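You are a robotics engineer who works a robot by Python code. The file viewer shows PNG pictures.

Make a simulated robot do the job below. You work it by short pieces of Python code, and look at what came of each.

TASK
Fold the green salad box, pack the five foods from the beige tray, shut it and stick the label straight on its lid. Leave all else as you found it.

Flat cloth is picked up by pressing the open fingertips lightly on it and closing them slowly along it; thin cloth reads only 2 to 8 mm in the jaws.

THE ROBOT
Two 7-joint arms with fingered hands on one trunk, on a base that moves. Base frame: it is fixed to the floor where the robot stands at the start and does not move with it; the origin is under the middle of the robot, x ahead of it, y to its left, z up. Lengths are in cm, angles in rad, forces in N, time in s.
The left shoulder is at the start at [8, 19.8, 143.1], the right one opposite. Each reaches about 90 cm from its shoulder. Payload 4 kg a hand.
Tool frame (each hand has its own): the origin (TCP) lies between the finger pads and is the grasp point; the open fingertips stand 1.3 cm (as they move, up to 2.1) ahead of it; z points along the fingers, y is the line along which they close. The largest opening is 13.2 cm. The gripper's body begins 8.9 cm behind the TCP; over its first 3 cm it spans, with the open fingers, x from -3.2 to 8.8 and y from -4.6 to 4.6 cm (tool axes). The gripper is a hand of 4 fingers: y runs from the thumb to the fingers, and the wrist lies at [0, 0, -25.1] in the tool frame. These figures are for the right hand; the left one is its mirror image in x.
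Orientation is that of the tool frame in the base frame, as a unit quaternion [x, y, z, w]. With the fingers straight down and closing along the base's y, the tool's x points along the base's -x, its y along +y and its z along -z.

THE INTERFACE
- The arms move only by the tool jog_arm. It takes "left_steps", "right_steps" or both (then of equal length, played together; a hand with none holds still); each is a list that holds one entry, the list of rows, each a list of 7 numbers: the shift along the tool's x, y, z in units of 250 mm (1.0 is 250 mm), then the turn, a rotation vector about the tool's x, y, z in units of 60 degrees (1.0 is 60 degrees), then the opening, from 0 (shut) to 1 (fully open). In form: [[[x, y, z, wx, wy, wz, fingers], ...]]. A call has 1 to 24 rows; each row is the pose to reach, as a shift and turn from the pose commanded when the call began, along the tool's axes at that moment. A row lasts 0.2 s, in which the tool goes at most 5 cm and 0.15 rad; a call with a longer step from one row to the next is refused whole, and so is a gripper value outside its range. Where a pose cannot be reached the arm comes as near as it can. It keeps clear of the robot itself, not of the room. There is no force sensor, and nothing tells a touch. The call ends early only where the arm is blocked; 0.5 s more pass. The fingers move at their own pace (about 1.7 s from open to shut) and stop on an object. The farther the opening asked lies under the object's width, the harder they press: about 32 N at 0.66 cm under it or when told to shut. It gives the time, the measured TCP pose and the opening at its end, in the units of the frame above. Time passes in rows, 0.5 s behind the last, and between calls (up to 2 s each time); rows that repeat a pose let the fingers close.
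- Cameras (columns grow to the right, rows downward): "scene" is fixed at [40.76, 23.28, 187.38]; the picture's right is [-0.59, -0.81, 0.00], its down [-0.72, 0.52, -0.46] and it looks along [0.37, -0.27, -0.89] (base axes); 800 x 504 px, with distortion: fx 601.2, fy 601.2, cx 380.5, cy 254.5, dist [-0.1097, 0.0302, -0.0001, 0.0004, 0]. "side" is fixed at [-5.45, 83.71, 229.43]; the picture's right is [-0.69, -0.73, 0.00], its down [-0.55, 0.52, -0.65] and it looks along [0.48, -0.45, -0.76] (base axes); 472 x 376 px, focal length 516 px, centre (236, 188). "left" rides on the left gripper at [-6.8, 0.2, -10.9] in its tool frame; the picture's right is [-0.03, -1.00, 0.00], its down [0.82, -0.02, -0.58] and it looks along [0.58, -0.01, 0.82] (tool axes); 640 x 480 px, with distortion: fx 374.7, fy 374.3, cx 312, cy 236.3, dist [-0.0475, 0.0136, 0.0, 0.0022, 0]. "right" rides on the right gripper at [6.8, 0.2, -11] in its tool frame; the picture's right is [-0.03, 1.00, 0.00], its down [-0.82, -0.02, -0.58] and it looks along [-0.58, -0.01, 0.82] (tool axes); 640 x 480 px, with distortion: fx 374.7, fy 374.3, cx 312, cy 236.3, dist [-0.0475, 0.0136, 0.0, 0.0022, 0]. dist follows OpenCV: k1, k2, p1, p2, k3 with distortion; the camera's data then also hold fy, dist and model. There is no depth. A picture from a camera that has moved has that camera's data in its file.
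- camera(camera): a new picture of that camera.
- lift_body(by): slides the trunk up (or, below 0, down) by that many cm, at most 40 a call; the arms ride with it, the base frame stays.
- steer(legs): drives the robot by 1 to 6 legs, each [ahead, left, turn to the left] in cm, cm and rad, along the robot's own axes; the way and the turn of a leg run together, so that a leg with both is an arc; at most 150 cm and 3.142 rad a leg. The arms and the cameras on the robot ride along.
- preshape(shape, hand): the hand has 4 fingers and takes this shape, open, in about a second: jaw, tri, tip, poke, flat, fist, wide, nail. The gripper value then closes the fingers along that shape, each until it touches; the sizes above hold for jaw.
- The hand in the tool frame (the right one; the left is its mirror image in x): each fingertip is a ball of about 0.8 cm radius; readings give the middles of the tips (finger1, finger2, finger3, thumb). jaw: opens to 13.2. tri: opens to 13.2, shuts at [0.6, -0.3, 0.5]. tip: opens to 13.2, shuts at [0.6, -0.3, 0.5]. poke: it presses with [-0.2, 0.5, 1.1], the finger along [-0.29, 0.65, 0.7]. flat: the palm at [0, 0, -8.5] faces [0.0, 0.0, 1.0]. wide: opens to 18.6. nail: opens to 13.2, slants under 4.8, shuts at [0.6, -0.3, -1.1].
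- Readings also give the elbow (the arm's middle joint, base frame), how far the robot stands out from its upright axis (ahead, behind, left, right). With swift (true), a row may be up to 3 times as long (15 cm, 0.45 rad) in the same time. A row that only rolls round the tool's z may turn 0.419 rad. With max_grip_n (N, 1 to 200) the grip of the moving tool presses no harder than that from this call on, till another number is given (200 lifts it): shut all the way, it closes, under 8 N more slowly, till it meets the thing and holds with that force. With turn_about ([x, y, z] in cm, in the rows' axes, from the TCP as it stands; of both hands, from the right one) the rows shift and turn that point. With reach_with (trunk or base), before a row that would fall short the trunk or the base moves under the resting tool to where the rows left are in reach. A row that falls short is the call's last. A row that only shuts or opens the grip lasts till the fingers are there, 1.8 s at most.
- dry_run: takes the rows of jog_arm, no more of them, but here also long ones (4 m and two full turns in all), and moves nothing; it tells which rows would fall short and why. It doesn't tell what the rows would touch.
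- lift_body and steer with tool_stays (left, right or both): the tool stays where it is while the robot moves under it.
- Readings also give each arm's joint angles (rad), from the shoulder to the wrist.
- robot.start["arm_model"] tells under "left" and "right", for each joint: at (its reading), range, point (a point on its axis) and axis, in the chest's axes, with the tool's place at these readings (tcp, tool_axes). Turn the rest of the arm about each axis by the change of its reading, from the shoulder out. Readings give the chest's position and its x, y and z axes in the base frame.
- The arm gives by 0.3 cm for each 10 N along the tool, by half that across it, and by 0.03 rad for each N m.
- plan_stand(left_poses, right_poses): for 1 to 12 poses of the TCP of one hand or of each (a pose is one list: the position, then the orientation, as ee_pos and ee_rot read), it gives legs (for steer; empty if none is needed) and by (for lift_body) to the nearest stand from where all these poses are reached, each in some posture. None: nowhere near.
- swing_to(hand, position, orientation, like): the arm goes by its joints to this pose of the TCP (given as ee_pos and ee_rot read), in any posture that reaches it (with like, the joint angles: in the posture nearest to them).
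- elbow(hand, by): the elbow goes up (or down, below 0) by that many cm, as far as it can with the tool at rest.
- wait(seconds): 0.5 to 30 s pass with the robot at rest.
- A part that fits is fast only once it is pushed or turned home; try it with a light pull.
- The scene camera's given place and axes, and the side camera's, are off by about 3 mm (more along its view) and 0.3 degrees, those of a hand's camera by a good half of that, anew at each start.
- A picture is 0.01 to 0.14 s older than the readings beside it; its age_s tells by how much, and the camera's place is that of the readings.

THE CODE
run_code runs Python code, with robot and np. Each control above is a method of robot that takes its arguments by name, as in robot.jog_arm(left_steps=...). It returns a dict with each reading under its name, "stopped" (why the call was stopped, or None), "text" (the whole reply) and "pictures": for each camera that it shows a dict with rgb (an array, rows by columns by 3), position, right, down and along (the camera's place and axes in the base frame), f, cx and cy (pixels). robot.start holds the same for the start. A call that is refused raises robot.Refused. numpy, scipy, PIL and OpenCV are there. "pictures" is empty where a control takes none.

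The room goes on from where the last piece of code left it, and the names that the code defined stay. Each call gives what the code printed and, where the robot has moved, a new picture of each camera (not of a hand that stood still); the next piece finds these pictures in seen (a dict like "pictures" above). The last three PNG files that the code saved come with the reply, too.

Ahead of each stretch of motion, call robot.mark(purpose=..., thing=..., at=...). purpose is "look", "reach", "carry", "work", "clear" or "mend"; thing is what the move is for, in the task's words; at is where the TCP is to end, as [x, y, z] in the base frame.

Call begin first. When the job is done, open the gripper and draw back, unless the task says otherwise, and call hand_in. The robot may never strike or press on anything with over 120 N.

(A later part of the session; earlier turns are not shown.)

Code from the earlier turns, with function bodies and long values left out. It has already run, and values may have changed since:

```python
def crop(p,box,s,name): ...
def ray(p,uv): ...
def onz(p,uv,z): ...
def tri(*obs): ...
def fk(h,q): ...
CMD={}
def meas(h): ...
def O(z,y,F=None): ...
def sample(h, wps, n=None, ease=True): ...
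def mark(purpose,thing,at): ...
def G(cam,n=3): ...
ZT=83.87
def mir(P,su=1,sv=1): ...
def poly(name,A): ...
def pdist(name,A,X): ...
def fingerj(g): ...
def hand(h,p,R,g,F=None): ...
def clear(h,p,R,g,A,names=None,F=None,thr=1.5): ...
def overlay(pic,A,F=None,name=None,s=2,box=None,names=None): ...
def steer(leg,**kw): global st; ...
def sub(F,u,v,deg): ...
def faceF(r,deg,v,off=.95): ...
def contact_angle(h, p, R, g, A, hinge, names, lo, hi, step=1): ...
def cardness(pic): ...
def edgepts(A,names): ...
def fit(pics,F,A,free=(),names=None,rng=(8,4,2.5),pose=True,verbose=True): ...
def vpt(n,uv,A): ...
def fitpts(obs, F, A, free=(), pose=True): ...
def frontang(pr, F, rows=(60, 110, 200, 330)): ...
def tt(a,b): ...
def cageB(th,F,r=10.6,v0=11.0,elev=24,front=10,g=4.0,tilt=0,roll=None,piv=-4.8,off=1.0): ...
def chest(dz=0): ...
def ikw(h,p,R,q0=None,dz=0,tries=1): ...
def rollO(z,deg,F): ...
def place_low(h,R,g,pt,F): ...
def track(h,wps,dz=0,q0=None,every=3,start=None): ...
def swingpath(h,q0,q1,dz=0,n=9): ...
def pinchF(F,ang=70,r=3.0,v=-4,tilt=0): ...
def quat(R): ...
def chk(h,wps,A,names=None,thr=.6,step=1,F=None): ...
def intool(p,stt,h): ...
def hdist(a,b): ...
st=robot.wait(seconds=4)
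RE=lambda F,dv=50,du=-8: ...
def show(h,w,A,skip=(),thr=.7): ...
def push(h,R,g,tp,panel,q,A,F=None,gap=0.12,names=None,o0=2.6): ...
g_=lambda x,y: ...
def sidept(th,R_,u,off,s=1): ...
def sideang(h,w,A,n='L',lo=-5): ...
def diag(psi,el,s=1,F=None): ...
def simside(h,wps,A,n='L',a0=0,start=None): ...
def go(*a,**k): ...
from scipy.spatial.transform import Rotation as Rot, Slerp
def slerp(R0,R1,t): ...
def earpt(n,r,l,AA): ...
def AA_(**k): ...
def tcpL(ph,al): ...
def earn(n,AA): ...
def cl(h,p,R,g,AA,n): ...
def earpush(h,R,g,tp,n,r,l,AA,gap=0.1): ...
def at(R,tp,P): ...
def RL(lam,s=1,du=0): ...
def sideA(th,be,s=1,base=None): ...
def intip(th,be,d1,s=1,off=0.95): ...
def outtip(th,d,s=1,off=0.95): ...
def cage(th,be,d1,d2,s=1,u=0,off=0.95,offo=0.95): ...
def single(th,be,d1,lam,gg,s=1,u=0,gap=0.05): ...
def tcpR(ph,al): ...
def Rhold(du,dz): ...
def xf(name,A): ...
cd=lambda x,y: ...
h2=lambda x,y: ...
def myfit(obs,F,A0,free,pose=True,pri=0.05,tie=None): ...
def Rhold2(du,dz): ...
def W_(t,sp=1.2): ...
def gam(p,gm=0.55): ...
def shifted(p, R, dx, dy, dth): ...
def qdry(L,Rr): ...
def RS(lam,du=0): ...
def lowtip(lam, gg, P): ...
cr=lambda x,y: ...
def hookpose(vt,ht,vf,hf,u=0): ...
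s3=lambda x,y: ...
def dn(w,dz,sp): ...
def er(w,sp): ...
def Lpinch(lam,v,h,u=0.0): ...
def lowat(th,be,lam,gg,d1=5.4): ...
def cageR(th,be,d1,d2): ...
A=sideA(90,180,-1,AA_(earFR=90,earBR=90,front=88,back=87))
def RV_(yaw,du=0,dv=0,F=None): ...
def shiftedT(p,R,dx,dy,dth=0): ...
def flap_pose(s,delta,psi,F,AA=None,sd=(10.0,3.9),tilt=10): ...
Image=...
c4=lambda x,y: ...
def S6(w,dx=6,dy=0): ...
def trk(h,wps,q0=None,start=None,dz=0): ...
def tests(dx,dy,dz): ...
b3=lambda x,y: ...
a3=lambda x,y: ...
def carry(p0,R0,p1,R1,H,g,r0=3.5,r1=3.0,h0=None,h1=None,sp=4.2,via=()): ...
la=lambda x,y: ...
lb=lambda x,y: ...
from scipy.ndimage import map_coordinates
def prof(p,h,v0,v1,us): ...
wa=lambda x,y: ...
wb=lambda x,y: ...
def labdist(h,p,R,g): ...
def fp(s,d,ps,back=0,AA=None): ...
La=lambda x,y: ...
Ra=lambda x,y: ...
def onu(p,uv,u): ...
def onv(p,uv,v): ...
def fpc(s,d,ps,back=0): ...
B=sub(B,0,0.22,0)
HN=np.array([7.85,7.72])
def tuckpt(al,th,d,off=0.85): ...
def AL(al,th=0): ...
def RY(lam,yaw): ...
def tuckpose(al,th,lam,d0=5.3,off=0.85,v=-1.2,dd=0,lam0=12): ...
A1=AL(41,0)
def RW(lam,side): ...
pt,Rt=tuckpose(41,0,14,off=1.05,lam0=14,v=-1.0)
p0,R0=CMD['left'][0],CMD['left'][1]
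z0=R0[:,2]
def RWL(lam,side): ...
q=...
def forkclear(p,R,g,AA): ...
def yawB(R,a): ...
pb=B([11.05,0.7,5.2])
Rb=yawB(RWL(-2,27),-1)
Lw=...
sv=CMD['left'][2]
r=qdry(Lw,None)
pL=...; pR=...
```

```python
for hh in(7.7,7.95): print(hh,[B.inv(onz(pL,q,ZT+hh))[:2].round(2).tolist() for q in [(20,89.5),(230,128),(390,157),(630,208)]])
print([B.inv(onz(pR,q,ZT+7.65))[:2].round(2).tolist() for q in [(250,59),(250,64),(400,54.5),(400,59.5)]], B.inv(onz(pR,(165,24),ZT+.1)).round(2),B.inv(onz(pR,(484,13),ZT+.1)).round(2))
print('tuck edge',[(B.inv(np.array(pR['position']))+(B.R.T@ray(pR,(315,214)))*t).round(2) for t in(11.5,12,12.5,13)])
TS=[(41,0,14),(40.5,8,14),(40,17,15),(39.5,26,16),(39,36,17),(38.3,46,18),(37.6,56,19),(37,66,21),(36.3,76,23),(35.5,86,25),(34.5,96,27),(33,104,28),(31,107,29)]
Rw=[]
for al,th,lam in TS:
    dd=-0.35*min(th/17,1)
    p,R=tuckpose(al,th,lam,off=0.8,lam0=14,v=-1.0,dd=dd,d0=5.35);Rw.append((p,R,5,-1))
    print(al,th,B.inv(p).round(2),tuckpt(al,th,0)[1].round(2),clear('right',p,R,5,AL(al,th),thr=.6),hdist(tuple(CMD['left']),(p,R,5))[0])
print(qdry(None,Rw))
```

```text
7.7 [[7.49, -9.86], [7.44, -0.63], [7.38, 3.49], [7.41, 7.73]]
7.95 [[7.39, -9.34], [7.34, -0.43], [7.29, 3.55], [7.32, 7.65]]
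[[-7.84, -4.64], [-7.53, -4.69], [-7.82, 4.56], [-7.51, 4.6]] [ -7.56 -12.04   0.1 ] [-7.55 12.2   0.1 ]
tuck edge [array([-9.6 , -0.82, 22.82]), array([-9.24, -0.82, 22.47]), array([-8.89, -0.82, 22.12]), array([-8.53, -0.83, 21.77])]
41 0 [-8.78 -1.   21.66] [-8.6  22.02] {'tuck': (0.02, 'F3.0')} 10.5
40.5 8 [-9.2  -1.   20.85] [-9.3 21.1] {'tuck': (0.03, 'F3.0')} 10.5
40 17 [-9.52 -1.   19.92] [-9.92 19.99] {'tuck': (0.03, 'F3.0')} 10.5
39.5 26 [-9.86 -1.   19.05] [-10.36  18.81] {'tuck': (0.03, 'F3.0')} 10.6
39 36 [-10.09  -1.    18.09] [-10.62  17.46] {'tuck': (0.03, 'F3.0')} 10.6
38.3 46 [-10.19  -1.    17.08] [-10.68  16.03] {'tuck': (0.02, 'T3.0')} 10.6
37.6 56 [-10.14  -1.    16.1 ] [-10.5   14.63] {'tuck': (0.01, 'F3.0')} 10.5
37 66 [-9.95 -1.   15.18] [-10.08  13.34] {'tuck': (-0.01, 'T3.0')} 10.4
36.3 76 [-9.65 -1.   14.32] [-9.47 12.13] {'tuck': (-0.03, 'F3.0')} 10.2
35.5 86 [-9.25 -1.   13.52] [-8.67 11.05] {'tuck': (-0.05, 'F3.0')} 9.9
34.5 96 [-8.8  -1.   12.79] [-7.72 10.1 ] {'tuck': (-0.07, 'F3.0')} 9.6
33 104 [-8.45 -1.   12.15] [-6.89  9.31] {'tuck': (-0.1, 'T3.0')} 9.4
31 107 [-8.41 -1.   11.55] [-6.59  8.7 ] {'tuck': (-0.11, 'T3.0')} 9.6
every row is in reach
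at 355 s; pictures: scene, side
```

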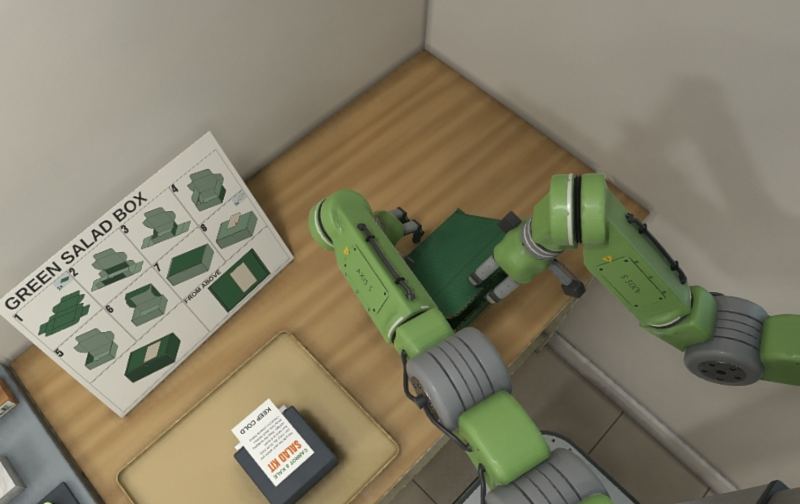

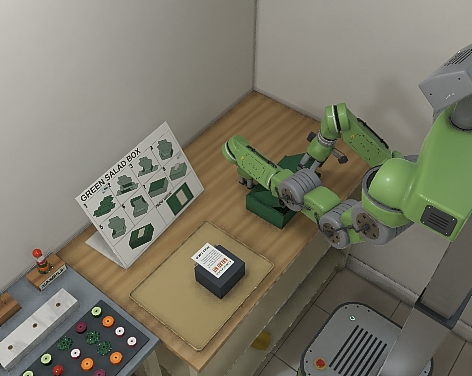

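```python
TS=[(41.8,0,14,1.05),(41.5,1,14,.8),(41,8,14,.8),(40.5,17,15,.8),(40,26,16,.8),(39.3,36,17,.8),(38.6,46,18,.8),(38,56,19,.8),(37.3,66,21,.8),(36.5,76,23,.8),(35.7,86,25,.8),(34.7,96,27,.8),(33.3,103,28,.8),(32,106,29,.8)]
Rw=[]
for al,th,lam,off in TS:
    HN[0]=np.interp(th,[0,26],[7.25,7.85]);dd=-0.25*min(th/17,1)
    p,R=tuckpose(al,th,lam,off=off,lam0=14,v=-1.0,dd=dd,d0=5.35);Rw.append((p,R,5,-1))
print([B.inv(w[0])[[0,2]].round(2).tolist() for w in Rw])
pb2=CMD['left'][0]+B.d([-.35,0,0])
Lw=[(pb2,None,5,-2),(pb2,None,5,-12)]
r=qdry(Lw,Rw);print(r)
if r.startswith('every'):
    mark('work','tuck flap of the lid',Rw[-1][0])
    go(Lw,Rw)
    A2=AL(32,106)
    pR=G('right');pL=G('left');overlay(pR,A2,B,'/tmp/b.png',1.5,names=['lid','tuck','back','front'])
```

```text
[[-9.01, 22.05], [-9.28, 21.71], [-9.54, 21.0], [-9.71, 20.09], [-9.86, 19.21], [-10.13, 18.17], [-10.24, 17.15], [-10.18, 16.19], [-10.0, 15.22], [-9.7, 14.31], [-9.3, 13.5], [-8.83, 12.76], [-8.52, 12.16], [-8.43, 11.72]]
every row is in reach
left tcp [11.12  0.74  5.2 ] err [ 0.42  0.04 -0.  ] rot [-0.2 -0.4  0. ] w 4.92 q [-0.24  0.59  0.6   0.28  0.97 -1.66 -0.88]
   tips [[9.3, -2.55, 6.34], [12.9, -2.42, 6.19], [12.97, 3.29, 3.19], [9.34, 3.25, 3.37]]
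right tcp [-8.79 -0.99 11.7 ] err [-0.36  0.01 -0.02] rot [ 0.1 -0.2  0. ] w 5.03 q [-0.5  -0.62  0.79  1.92  2.26  2.    1.32]
   tips [[-10.17, 2.38, 10.38], [-6.91, 2.25, 12.11], [-6.97, -4.25, 12.07], [-10.11, -4.29, 10.36]]
clock 358.2 stopped None trunk [-76.1, 7.9]
at 358 s; pictures: scene, right, side, b.png
```

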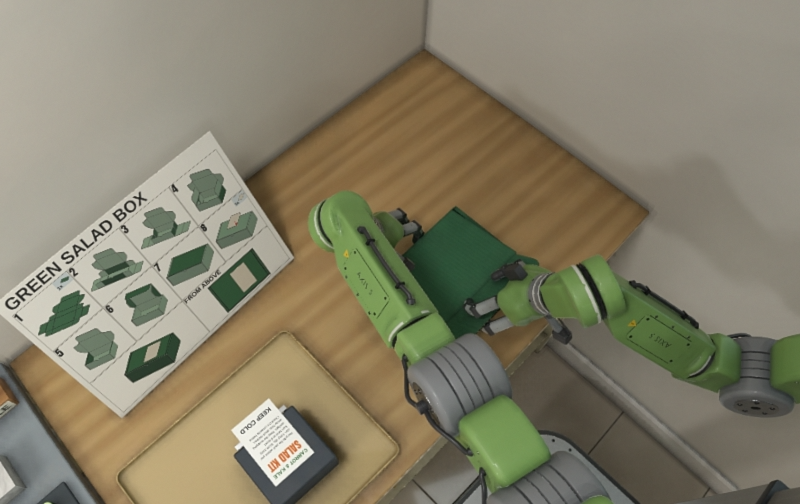

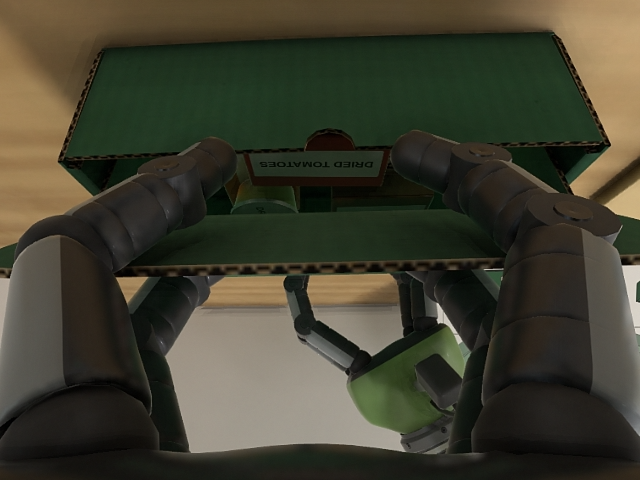

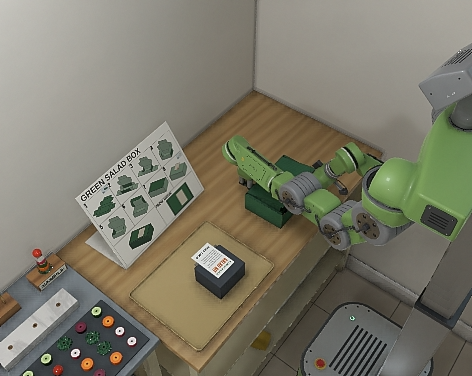

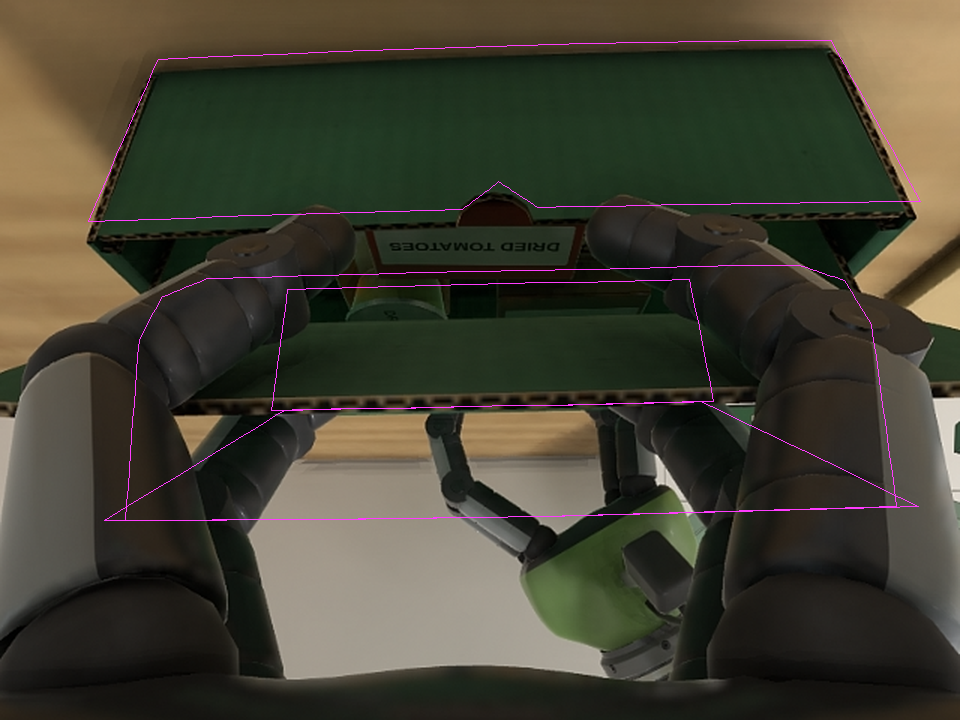

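```python
pS=G('scene');pD=G('side')
def period(p,y0,y1,x0,x1):
    g=p['rgb'].astype(float)[...,0];xs=np.arange(x0,x1);ys=np.linspace(y0,y1,len(xs));s=map_coordinates(g,[ys,xs],order=1);s-=s.mean()
    ks=np.linspace(6,40,700);a=[abs((s*np.hanning(len(s))*np.exp(2j*np.pi*xs/k)).sum()) for k in ks];return ks[int(np.argmax(a))]
print(period(pR,271,266,150,480), period(pR,151,149,350,395),period(pR,157,155,100,160))
crop(pR,(60,120,580,330),2,'/tmp/a.png');crop(pS,(400,190,600,360),5,'/tmp/b.png');crop(pD,(230,140,370,240),6,'/tmp/c.png')
o=B.inv(np.array(pR['position']));print(o)
for uv in[(315,270),(315,212)]: print([(o+(B.R.T@ray(pR,uv))*t).round(2)[[0,2]].tolist() for t in(8,9,10,11,12,14,16,18)])
print([B.inv(onz(pR,q,ZT+7.65))[:2].round(2).tolist() for q in [(120,155),(120,160),(550,143),(550,148)]], B.inv(onz(pR,(103,48),ZT+.1)).round(2),B.inv(onz(pR,(553,32),ZT+.1)).round(2))
```

```text
31.63376251788269 40.0 8.480686695278969
[-20.209  -0.745  18.097]
[[-12.72, 15.28], [-11.78, 14.93], [-10.85, 14.58], [-9.91, 14.23], [-8.97, 13.88], [-7.1, 13.17], [-5.23, 12.47], [-3.36, 11.77]]
[[-13.24, 14.16], [-12.37, 13.67], [-11.5, 13.18], [-10.63, 12.69], [-9.76, 12.2], [-8.02, 11.21], [-6.28, 10.23], [-4.53, 9.25]]
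[[-7.25, -9.38], [-6.9, -9.55], [-7.36, 9.44], [-7.01, 9.63]] [ -7.03 -12.16   0.1 ] [-7.2  11.98  0.1 ]
at 358 s; pictures: a.png, b.png, c.png
```

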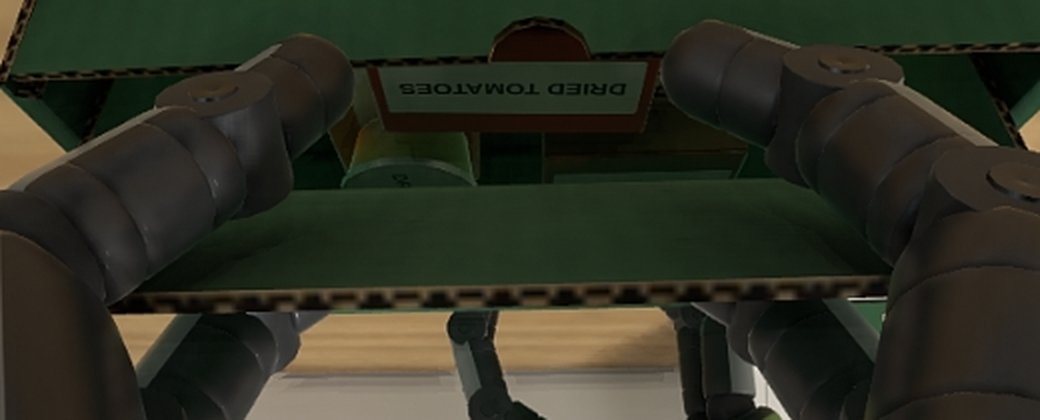

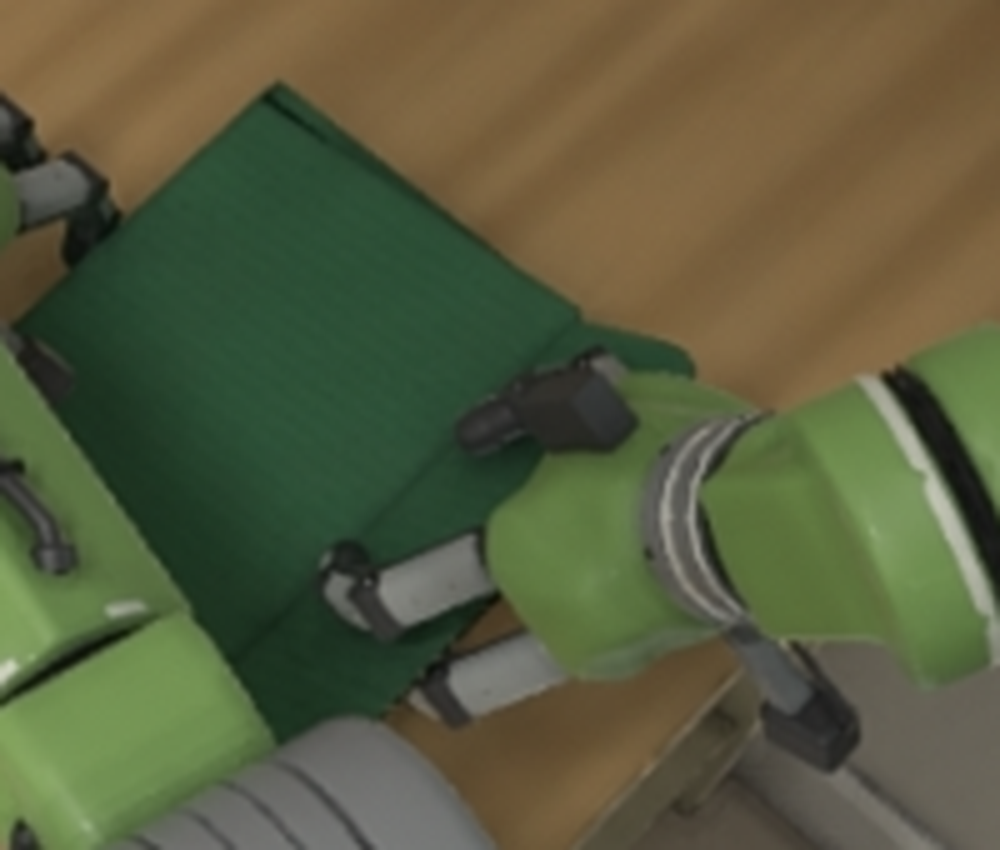

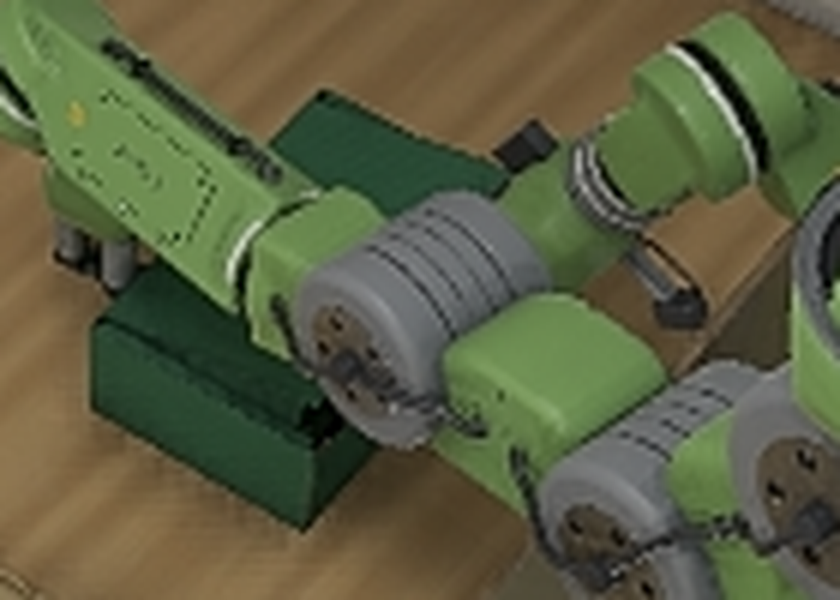

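```python
for g in(5,8,10,12,13.2): 
    J=np.array(fingerj(g));d=J[3]-J[2];print(g,J.round(2).tolist(),round(np.degrees(np.arctan2(-d[0],d[1])),1))
r=fit([pS,pD],sub(B,.4,0,0),AA_(lid=80,tuck=-28,dustL=91,dustR=91),free=('lid','tuck'),names=['base','front','back','lid','tuck','outL','outR'])
overlay(pR,r[1],r[0],'/tmp/b.png',1.5,names=['lid','tuck','back','front'])
overlay(pS,r[1],r[0],'/tmp/a.png',5,(400,190,600,360),names=['lid','tuck','back','front'])
```

```text
5 [[3.1, -9.5], [4.83, -4.32], [4.47, -1.17], [3.3, 0.5]] 35.0
8 [[3.1, -9.5], [5.22, -4.53], [5.41, -1.36], [4.8, 0.5]] 18.2
10 [[3.1, -9.5], [5.48, -4.67], [6.04, -1.49], [5.8, 0.5]] 6.9
12 [[3.1, -9.5], [5.74, -4.82], [6.67, -1.62], [6.8, 0.5]] -3.5
13.2 [[3.1, -9.5], [5.9, -4.9], [7.05, -1.7], [7.4, 0.5]] -9.0
fit [  0.19  -0.31  -0.48  83.12 -32.66] n [89, 167] med 0.122
at 358 s; pictures: b.png, a.png
```

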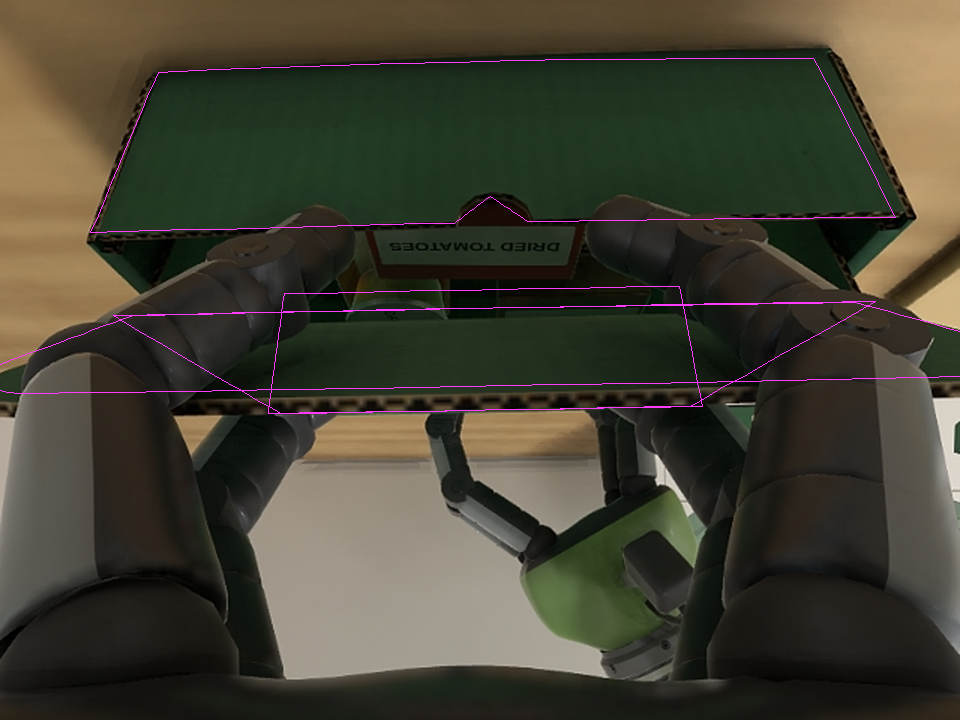

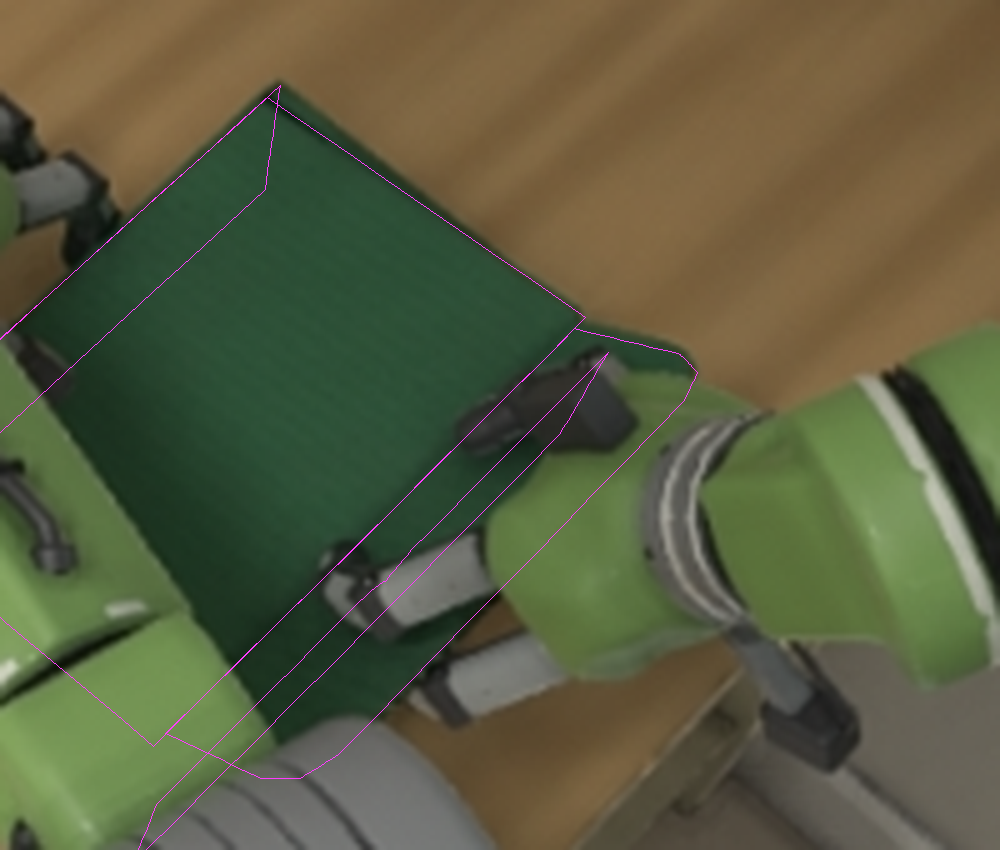

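```python
Bprev=B; B=sub(B,0.42,-0.1,-0.2); HN[:]=[7.85,7.72]
p,R=meas('right');d=R.T@ray(pR,(315,270));o=R.T@(np.array(pR['position'])-p);E=o+d*(0.62-o[0])/d[0];print('edge in tool',E.round(2),B.inv(p+R@E).round(2),B.inv(p).round(2))
E[1]=0
def hookpose(Ew,lam): R=RS(0,-lam);return B([Ew[0],-0.9,Ew[1]])-R@E,R
E0=B.inv(p+R@E)[[0,2]];E1=tuckpt(30,-6,0)[1];print(E0,E1)
tdir=np.array([-np.cos(np.radians(36)),np.sin(np.radians(36))]);ndir=np.array([np.sin(np.radians(36)),np.cos(np.radians(36))])
def RF(lam):  # right hand, closing along u, fingers' fork toward the robot, camera to the right
    l=np.radians(lam);return O([np.sin(l),0,-np.cos(l)],[-np.cos(l),0,-np.sin(l)],B)
GW=13.2
def forkpose(al,th,lam,d0=5.5,off=.85,v=-0.8,dd=0,lam0=12,th0=-5):
    d=d0-0.8*np.radians(max(th-th0-(lam-lam0),0))+dd
    c,tip=tuckpt(al,th,d,off);R=RF(lam)
    return B([c[0],v,c[1]])-R@np.array([0,GW/2+.8,0.5]),R
W=[hookpose(E0+[-.6,.3],31)+(5,1.0),hookpose((E0+E1)/2+[-.55,-.1],37)+(5,1.5),hookpose(E1,42)+(5,1.5),hookpose(E1+2.5*tdir-.25*ndir,42)+(5,2),hookpose(E1+5.8*tdir-.1*ndir,41)+(5,2.5)]
for w in W: print(B.inv(w[0]).round(2),clear('right',w[0],w[1],5,AL(30,-6),thr=1))
q=np.array(st['right_joint angles'])
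for pp,RR,g in sample('right',W):
    e,q=ikw('right',pp,RR,q);print(round(e,2),q.round(2),fk('right',q)[2][2:6].round(1).tolist())
print(qdry(None,W))
qq=np.array([-.4,-.5,1.4,1.3,1.9,2.7,-.8])
for al,th,lam in[(30,-20,14),(30,-5,12),(26,25,12),(22,55,16),(23,88,22),(31,104,24),(20,100,26)]:
    pp,RR=forkpose(al,th,lam);e,qq=ikw('right',pp,RR,qq);print(al,th,B.inv(pp).round(1),round(e,2),qq.round(2),clear('right',pp,RR,GW,AL(al,th),thr=1.5),hdist(tuple(CMD['left']),(pp,RR,GW)))
```

```text
edge in tool [ 0.62  0.18 -3.79] [-11.6   -0.75  14.71] [-9.21 -0.92 11.7 ]
[-11.595  14.705] [-10.636  19.226]
[-9.71 -0.9  12.08] {'tuck': (-0.17, 'T0.6')}
[-8.89 -0.9  14.21] {'tuck': (-1.07, 'T1.0')}
[-7.64 -0.9  16.83] {'tuck': (-0.04, 'F1.2')}
[-9.81 -0.9  18.09] {'tuck': (0.45, 'F3.0')}
[-12.43  -0.9   20.1 ] {'tuck': (0.94, 'F3.0')}
0.0 [-0.52 -0.64  0.77  1.96  2.25  1.96  1.36] [[-0.8, -24.7, -13.5], [4.2, -21.8, -29.6], [13.1, -16.7, -27.9], [28.7, -7.8, -17.5]]
0.0 [-0.54 -0.65  0.76  2.    2.24  1.9   1.4 ] [[-0.9, -24.9, -13.3], [3.8, -22.2, -29.7], [12.5, -16.9, -27.7], [27.8, -7.8, -17.1]]
0.0 [-0.55 -0.65  0.75  2.03  2.23  1.86  1.43] [[-0.8, -25.1, -13.3], [3.6, -22.3, -29.7], [12.3, -17.0, -27.5], [27.3, -7.8, -16.5]]
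0.0 [-0.56 -0.65  0.75  2.05  2.22  1.83  1.44] [[-0.8, -25.1, -13.3], [3.7, -22.3, -29.7], [12.3, -17.0, -27.3], [27.1, -7.8, -15.9]]
0.0 [-0.58 -0.68  0.77  2.09  2.19  1.85  1.44] [[-1.0, -25.5, -13.0], [3.3, -22.7, -29.5], [11.7, -17.2, -26.9], [26.0, -7.8, -15.1]]
0.0 [-0.63 -0.73  0.8   2.14  2.14  1.91  1.44] [[-1.2, -26.3, -12.5], [2.6, -23.6, -29.0], [10.7, -17.7, -26.1], [24.2, -7.9, -13.8]]
0.0 [-0.68 -0.79  0.86  2.18  2.06  2.    1.41] [[-1.5, -27.3, -11.7], [2.2, -24.3, -28.3], [9.9, -18.1, -25.0], [22.5, -7.9, -12.1]]
every row is in reach
30 -20 [-0.9 -0.8 22.2] 0.0 [-0.33 -0.25  1.36  1.13  1.94  2.67 -0.86] {'tuck': (0.06, 'F3.0')} (4.0, 'palm', 'T3.0')
30 -5 [-1.9 -0.8 21. ] 0.0 [-0.33 -0.29  1.37  1.13  1.94  2.68 -0.86] {'tuck': (0.07, 'F3.0')} (3.6, 'palm', 'T3.0')
26 25 [-3.5 -0.8 17.2] 0.0 [-0.34 -0.34  1.24  1.27  2.02  2.58 -0.76] {'tuck': (0.08, 'F3.0')} (3.2, 'cam', 'T3.0')
22 55 [-3.4 -0.8 14. ] 0.0 [-0.35 -0.37  1.07  1.42  2.16  2.37 -0.59] {'tuck': (0.03, 'F3.0')} (2.7, 'cam', 'T2.6')
23 88 [-1.8 -0.8 13.2] 0.0 [-0.36 -0.36  0.97  1.51  2.25  2.18 -0.47] {'front': (1.47, 'F3.0'), 'tuck': (-0.03, 'F3.0')} (1.7, 'palm', 'T3.0')
31 104 [-0.4 -0.8 15.1] 0.0 [-0.36 -0.33  0.99  1.49  2.24  2.19 -0.48] {'tuck': (-0.05, 'F3.0')} (1.1, 'palm', 'T3.0')
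20 100 [-1.3 -0.8 12.5] 0.0 [-0.37 -0.38  0.91  1.57  2.3   2.05 -0.38] {'front': (0.26, 'F3.0'), 'lid': (1.31, 'F1.6'), 'tuck': (-0.07, 'F3.0')} (1.4, 'palm', 'T3.0')
at 358 s; pictures: scene, side
```

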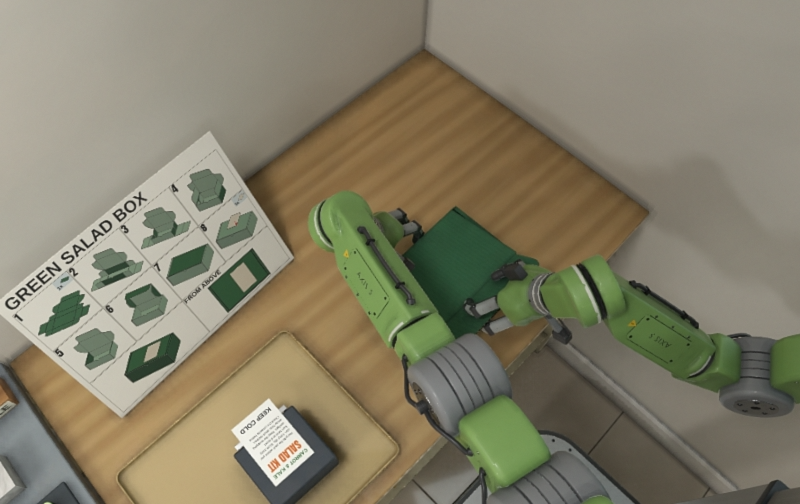

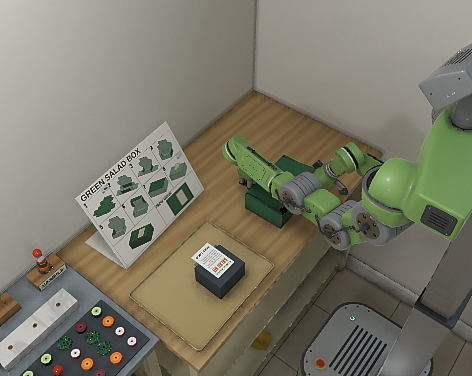

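```python
W[-1]=hookpose(E1+5.6*tdir+.1*ndir,38)+(5,2.5)
mark('mend','tuck flap of the lid',W[-1][0])
go(None,W)
pR=G('right');pL=G('left');pS=G('scene');pD=G('side');A2=AL(30,-6)
overlay(pR,A2,B,'/tmp/b.png',1.5,names=['lid','tuck','back','front'])
r=fit([pS,pD],B,A2,free=('lid','tuck'),names=['base','front','back','lid','tuck','outL','outR'])
```

```text
left tcp [10.6   0.86  5.13] err [ 0.32  0.02 -0.07] rot [-0.  -0.5  0.1] w 4.86 q [-0.25  0.58  0.61  0.28  0.97 -1.66 -0.88]
   tips [[8.79, -2.45, 6.26], [12.39, -2.29, 6.12], [12.43, 3.42, 3.12], [8.67, 3.54, 3.17]]
right tcp [-12.45  -0.71  20.08] err [-0.16  0.19  0.08] rot [ 0.3 -0.1  0.4] w 5.01 q [-0.65 -0.78  0.9   2.15  2.06  2.09  1.34]
   tips [[-13.54, 2.51, 18.59], [-10.73, 2.53, 20.81], [-10.63, -3.92, 20.78], [-13.52, -4.01, 18.55]]
clock 360.1 stopped None trunk [-76.1, 7.9]
fit [ -0.57  -0.21  -0.55  67.67 -21.11] n [151, 162] med 0.115
at 360 s; pictures: scene, right, side, b.png
```

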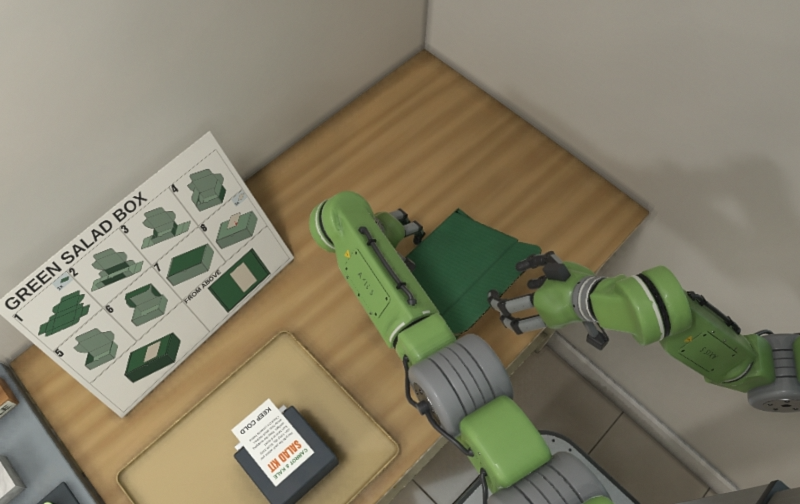

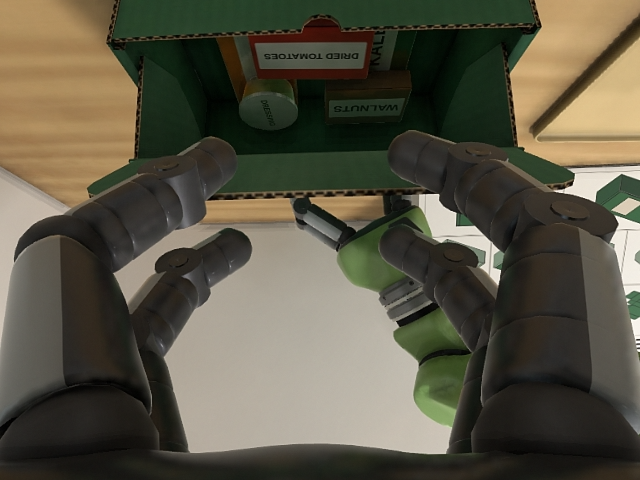

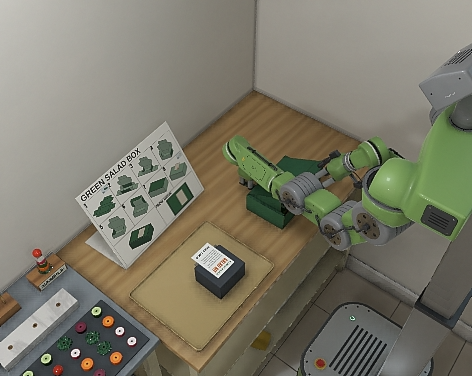

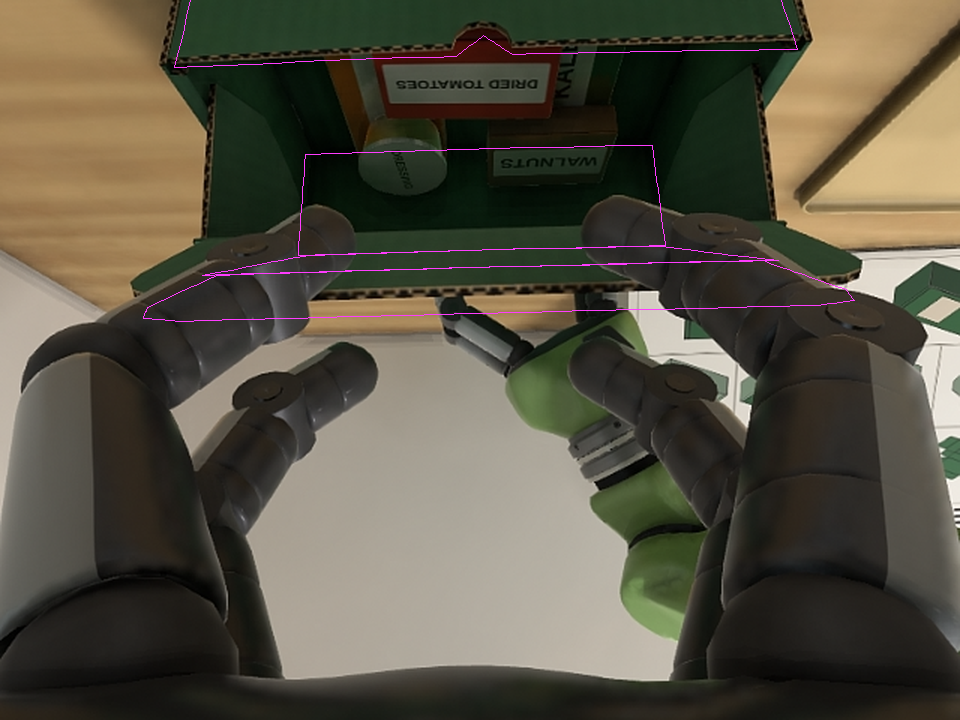

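```python
crop(pR,(70,0,230,220),5,'/tmp/a.png');crop(pR,(450,0,610,220),5,'/tmp/b.png');crop(pS,(400,190,600,360),5,'/tmp/c.png')
print([B.inv(onz(pL,q,ZT+7.9))[:2].round(2).tolist() for q in []]);Image.fromarray(pL['rgb']).save('/tmp/d.png') if False else None
g=pL['rgb'].astype(int)
for x in(20,120,300,380,630):
    col=g[:,x,0]-g[:,x,1];y=np.argmax(col>8);print(x,y,B.inv(onz(pL,(x,y-.5),ZT+7.9)).round(2))
```

```text
[]
20 103 [ 7.22 -9.36  7.9 ]
120 122 [ 7.14 -4.21  7.9 ]
300 160 [7.11 1.75 7.9 ]
380 177 [7.09 3.64 7.9 ]
630 229 [7.01 8.03 7.9 ]
at 360 s; pictures: a.png, b.png, c.png
```

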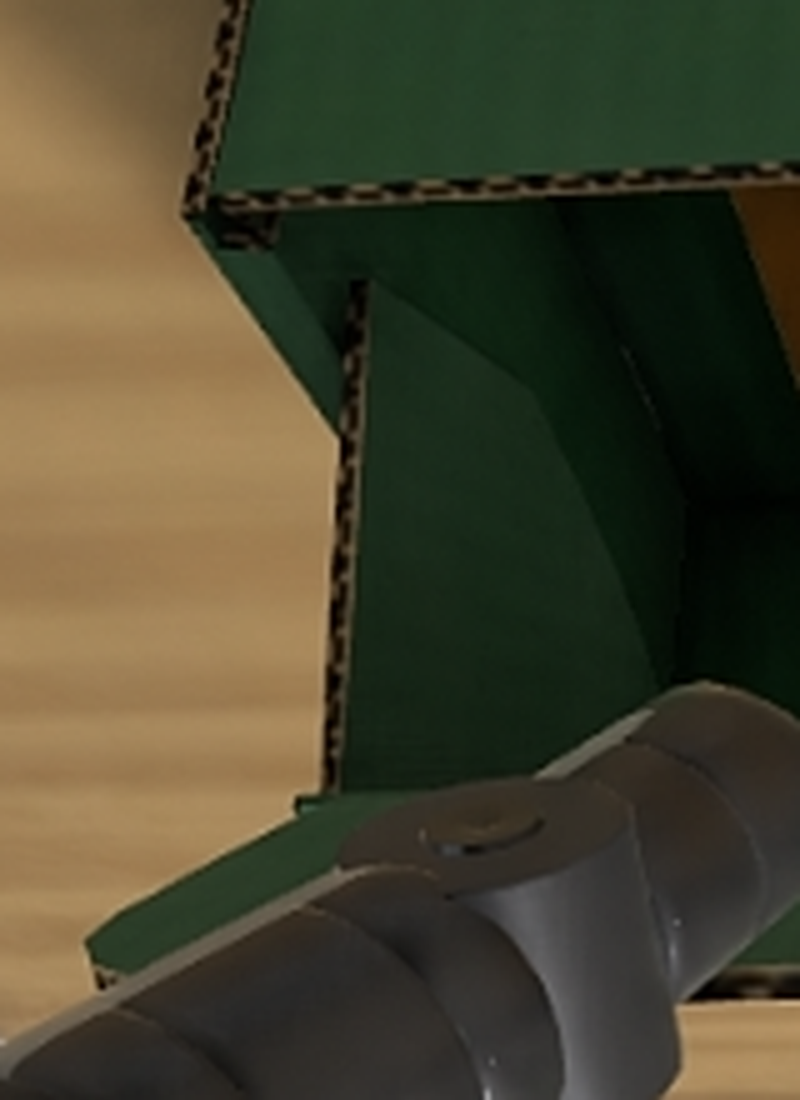

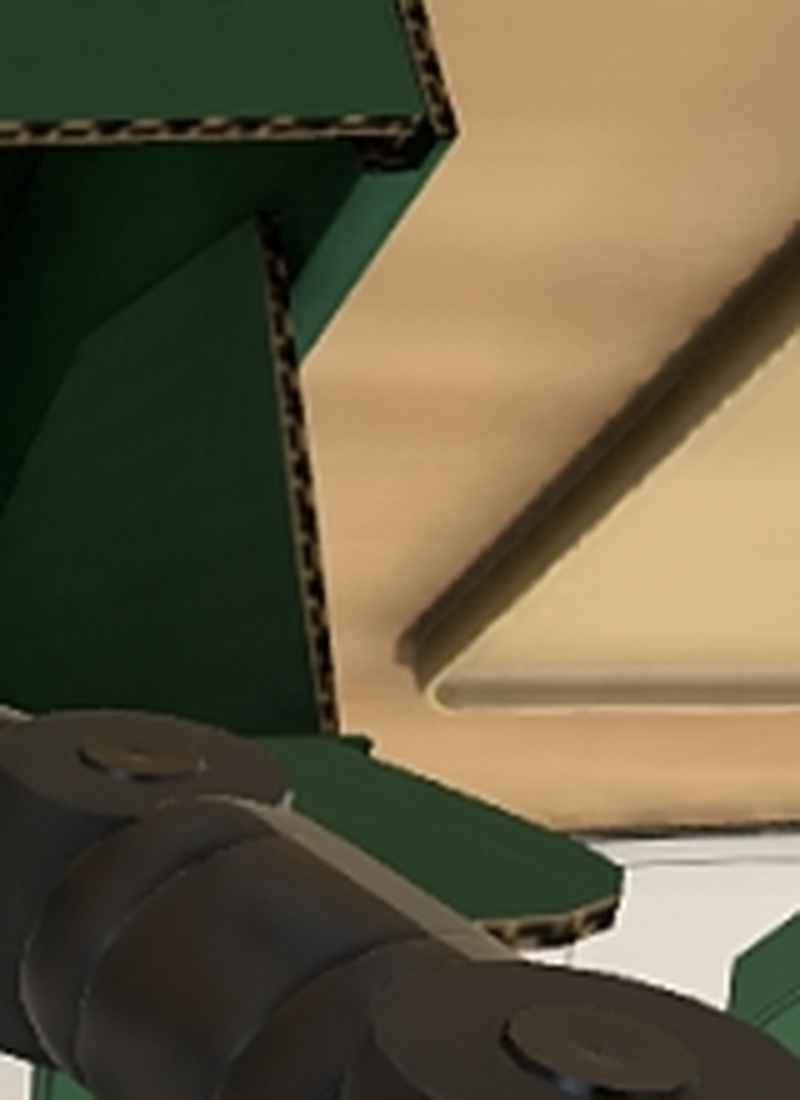

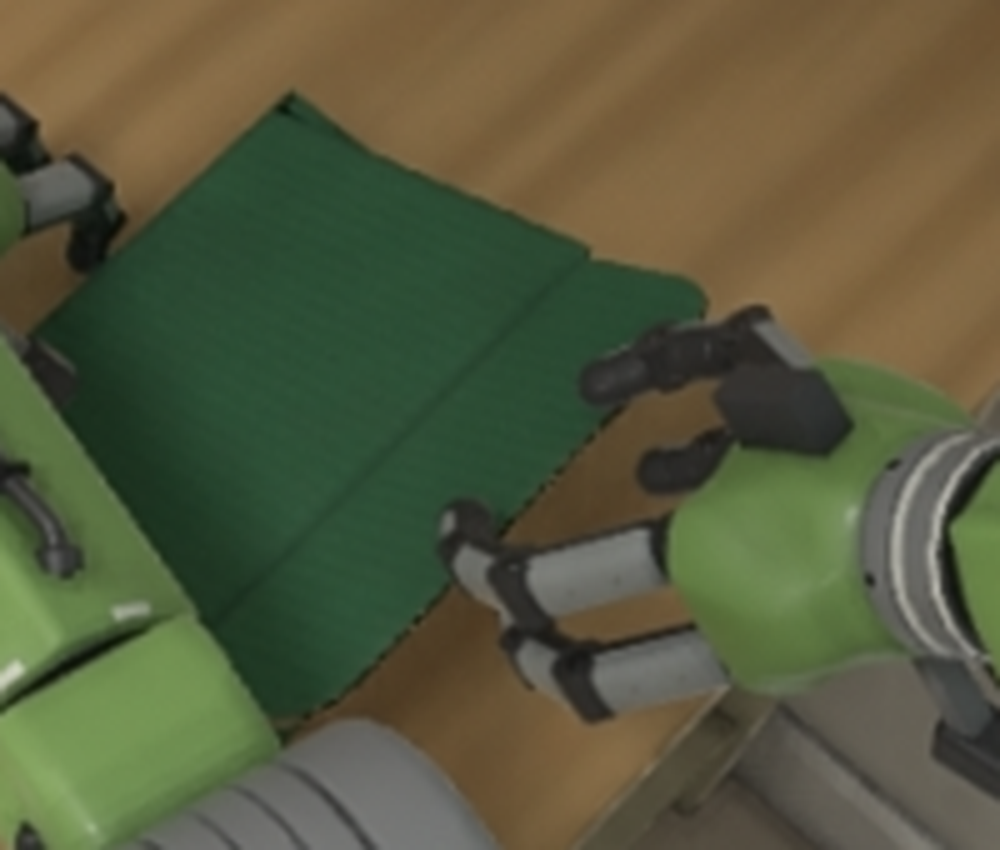

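```python
a5=lambda x,y:(70+x/5-.4,y/5-.4);b5=lambda x,y:(450+x/5-.4,y/5-.4);s5=lambda x,y:(400+x/5-.4,190+y/5-.4)
def pair(p,q1,q2,w):
    o=B.inv(np.array(p['position']));d1,d2=B.R.T@ray(p,q1),B.R.T@ray(p,q2)
    t=np.linalg.solve([[-d1[1],d2[1]],[d1[2],-d2[2]]],[w,0]);return (o+d1*t[0]).round(2),(o+d2*t[1]).round(2)
print('wall',[B.inv(onz(pR,q,ZT+7.75)).round(2) for q in(a5(183,215),b5(457,131))],[B.inv(onz(pR,q,ZT+7.62))[:2].round(2).tolist() for q in(a5(400,200),a5(400,180),b5(200,140),b5(200,120))])
print('crease',pair(pR,a5(296,798),b5(369,735),22.2),pair(pR,a5(296,798),b5(369,735),22.4))
print('tuck36.3',pair(pR,a5(85,945),b5(623,868),19.8))
for n,qr,qs in[('crease top R',a5(296,812),s5(589,251)),('tuck R',a5(90,962),s5(700,288))]:
    X,e=tri((pR,qr),(pS,qs));print(n,B.inv(X).round(2),e)
print('hinge R scene',B.inv(onz(pS,s5(281,108),ZT+7.9)).round(2),'wall corner',B.inv(onz(pS,s5(291,92),ZT+7.8)).round(2))
o=B.inv(np.array(pR['position']));print([(o+(B.R.T@ray(pR,(315,194.5)))*t).round(2)[[0,2]].tolist() for t in(13,13.5,14,14.5)])
```

```text
wall [array([ -8.19, -12.21,   7.75]), array([-8.48, 12.07,  7.75])] [[-8.13, -9.75], [-8.41, -9.63], [-8.27, 9.32], [-8.54, 9.2]]
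crease (array([ -5.93, -11.15,  13.96]), array([-6.17, 11.05, 13.96])) (array([ -5.76, -11.24,  13.86]), array([-6.  , 11.16, 13.86]))
tuck36.3 (array([-10.8 , -10.04,  17.99]), array([-11.07,   9.76,  17.99]))
crease top R [ -6.11 -11.01  14.24] [array([ 0.2, -0.1]), array([ 0.1, -0. ])]
tuck R [-10.26 -10.37  17.91] [array([-1. ,  0.2]), array([-0.2,  0.1])]
hinge R scene [  7.11 -11.18   7.9 ] wall corner [  7.34 -12.02   7.8 ]
[[-12.64, 19.34], [-12.18, 19.14], [-11.72, 18.95], [-11.26, 18.75]]
at 360 s; pictures: none, as the robot has not moved
```

```python
B=sub(B,-0.62,-0.05,0.6);GW=12.0;A.update(back=90);HN[:]=[7.6,7.72];LL=14.7
def forkpose(al,th,lam,d0=5.6,off=.85,v=-1.6,dd=0,lam0=7,th0=-16.5):
    d=d0-0.8*np.radians(max(th-th0-(lam-lam0)+(25.6-al),0))+dd
    c,tip=tuckpt(al,th,d,off);R=RF(lam)
    return B([c[0],v,c[1]])-R@np.array([0,GW/2+.8,0.5]),R
def RR_(lam,roll): return RS(0,-lam)@Rot.from_euler('z',-roll,degrees=True).as_matrix()
print(np.abs(RR_(10,90)-RF(10)).max(),tuckpt(25.6,-16.5,0))
A2=AL(25.6,-16.5)
pf,Rf=forkpose(25.6,-16.5,8,off=1.7,d0=5.9);print(B.inv(pf))
W=[(B([-10.6,-1,22.6]),RR_(29,14),6,3),(B([-7,-1.5,23]),RR_(18,52),9,3),(pf+[0,0,1.2],RR_(10,84),GW,3),(pf,Rf,GW,2)]
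print(len(sample('right',W)),qdry(None,W));chk('right',W,A2,thr=1.3);print([hdist(tuple(CMD['left']),x)[0] for x in sample('right',W)]);print(track('right',W))
qq=np.array([-.4,-.5,1.4,1.3,1.9,2.7,-.8])
for al,th,lam in[(25.6,-16.5,7),(24,15,8),(22.5,45,13),(23.5,75,19),(27,88,21),(31,105,23),(20,100,24)]:
    pp,RR=forkpose(al,th,lam);e,qq=ikw('right',pp,RR,qq);print(al,th,B.inv(pp).round(1),round(e,2),qq.round(2),clear('right',pp,RR,GW,AL(al,th),thr=1.5),hdist(tuple(CMD['left']),(pp,RR,GW)))
```

```text
2.498001805406602e-16 (array([-5.087, 14.702]), array([-10.777,  18.698]))
[-2.231 -1.6   20.73 ]
13 every row is in reach
0 [-11.2  -0.8  21.1] {'tuck': (0.81, 'T3.0')}
8 [-5.6 -1.5 22.7] {'tuck': (1.09, 'F3.0')}
9 [-4.5 -1.6 22.4] {'tuck': (0.97, 'F3.0')}
10 [-3.4 -1.6 22.2] {'tuck': (1.13, 'F3.0')}
12 [-2.2 -1.6 20.7] {'tuck': (0.98, 'F3.0')}
[12.8, 12.9, 12.8, 12.7, 12.6, 12.5, 11.8, 11.0, 9.9, 8.8, 7.3, 5.7, 4.6]
(0.0, array([-0.3 , -0.39,  1.63,  0.85,  2.07,  2.55, -0.78]))
25.6 -16.5 [-2.6 -1.6 19.8] 0.0 [-0.3  -0.31  1.43  1.03  1.92  2.74 -0.94] {'tuck': (0.13, 'F3.0')} (4.5, 'palm', 'T3.0')
24 15 [-4.1 -1.6 16.8] 0.0 [-0.31 -0.38  1.31  1.2   1.99  2.66 -0.85] {'tuck': (0.02, 'F3.0')} (3.8, 'cam', 'T3.0')
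22.5 45 [-4.2 -1.6 14.3] 0.0 [-0.33 -0.41  1.15  1.39  2.12  2.46 -0.68] {'tuck': (-0.1, 'F3.0')} (3.7, 'cam', 'T2.8')
23.5 75 [-3.1 -1.6 13.3] 0.0 [-0.34 -0.42  1.03  1.51  2.22  2.27 -0.55] {'tuck': (-0.21, 'F3.0')} (3.5, 'cam', 'T2.6')
27 88 [-2.2 -1.6 13.9] 0.0 [-0.34 -0.4   1.02  1.52  2.23  2.23 -0.53] {'tuck': (-0.24, 'F3.0')} (3.4, 'palm', 'T3.0')
31 105 [-0.9 -1.6 14.6] 0.0 [-0.34 -0.37  1.01  1.52  2.25  2.2  -0.51] {'tuck': (-0.26, 'F3.0')} (2.5, 'palm', 'T3.0')
20 100 [-1.8 -1.6 12. ] 0.0 [-0.35 -0.41  0.93  1.57  2.31  2.08 -0.43] {'front': (0.28, 'F3.0'), 'lid': (1.25, 'F1.4'), 'tuck': (-0.28, 'F3.0')} (2.9, 'F0.4', 'T3.0')
at 360 s; pictures: scene, side
```

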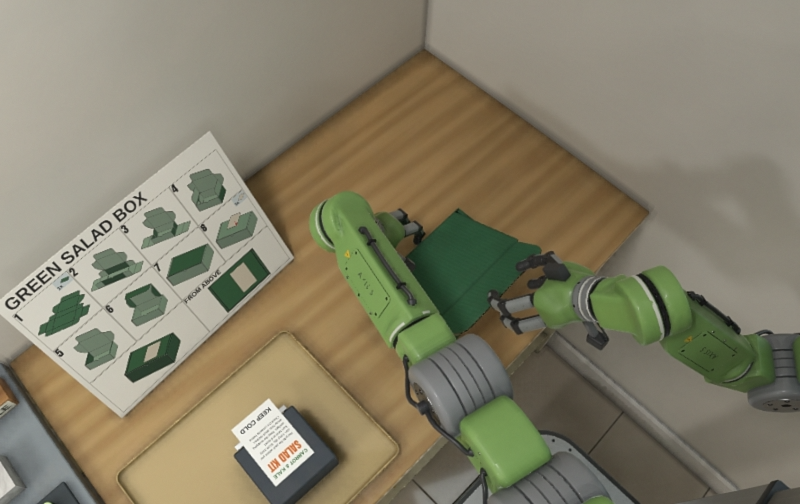

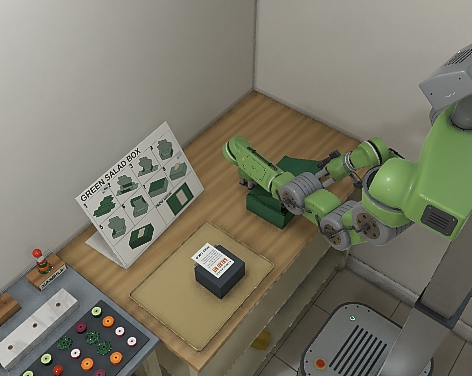

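```python
mark('mend','tuck flap of the lid',pf)
pb2=CMD['left'][0]+B.d([-.35,0,0])
go([(pb2,None,5,-13)],W)
pR=G('right');pL=G('left');overlay(pR,A2,B,'/tmp/b.png',1.5,names=['lid','tuck','back','front'])
g=pL['rgb'].astype(int)
for x in(20,120,300,380,630):
    col=g[:,x,0]-g[:,x,1];y=np.argmax(col>8);print(x,y,B.inv(onz(pL,(x,y-.5),ZT+7.9)).round(2))
```

```text
left tcp [10.37  0.85  5.28] err [-0.18  0.08  0.08] rot [-0.  -0.3  0.1] w 4.85 q [-0.25  0.53  0.63  0.34  0.98 -1.69 -0.85]
   tips [[8.59, -2.29, 6.4], [12.13, -2.32, 6.26], [12.23, 3.39, 3.27], [8.48, 3.55, 3.33]]
right tcp [-2.32 -1.57 20.82] err [-0.09  0.03  0.09] rot [-0.1  0.1 -0.3] w 12.03 q [-0.3  -0.37  1.55  0.94  2.    2.64 -0.84]
   tips [[-8.89, -3.3, 19.29], [-8.99, 0.28, 19.4], [4.49, 0.07, 21.3], [4.47, -3.38, 21.32]]
clock 363.9 stopped None trunk [-76.1, 7.9]
20 114 [ 7.8  -9.97  7.9 ]
120 136 [ 7.79 -4.57  7.9 ]
300 176 [7.77 1.68 7.9 ]
380 194 [7.76 3.65 7.9 ]
630 251 [7.73 8.24 7.9 ]
at 364 s; pictures: scene, right, left, side, b.png
```

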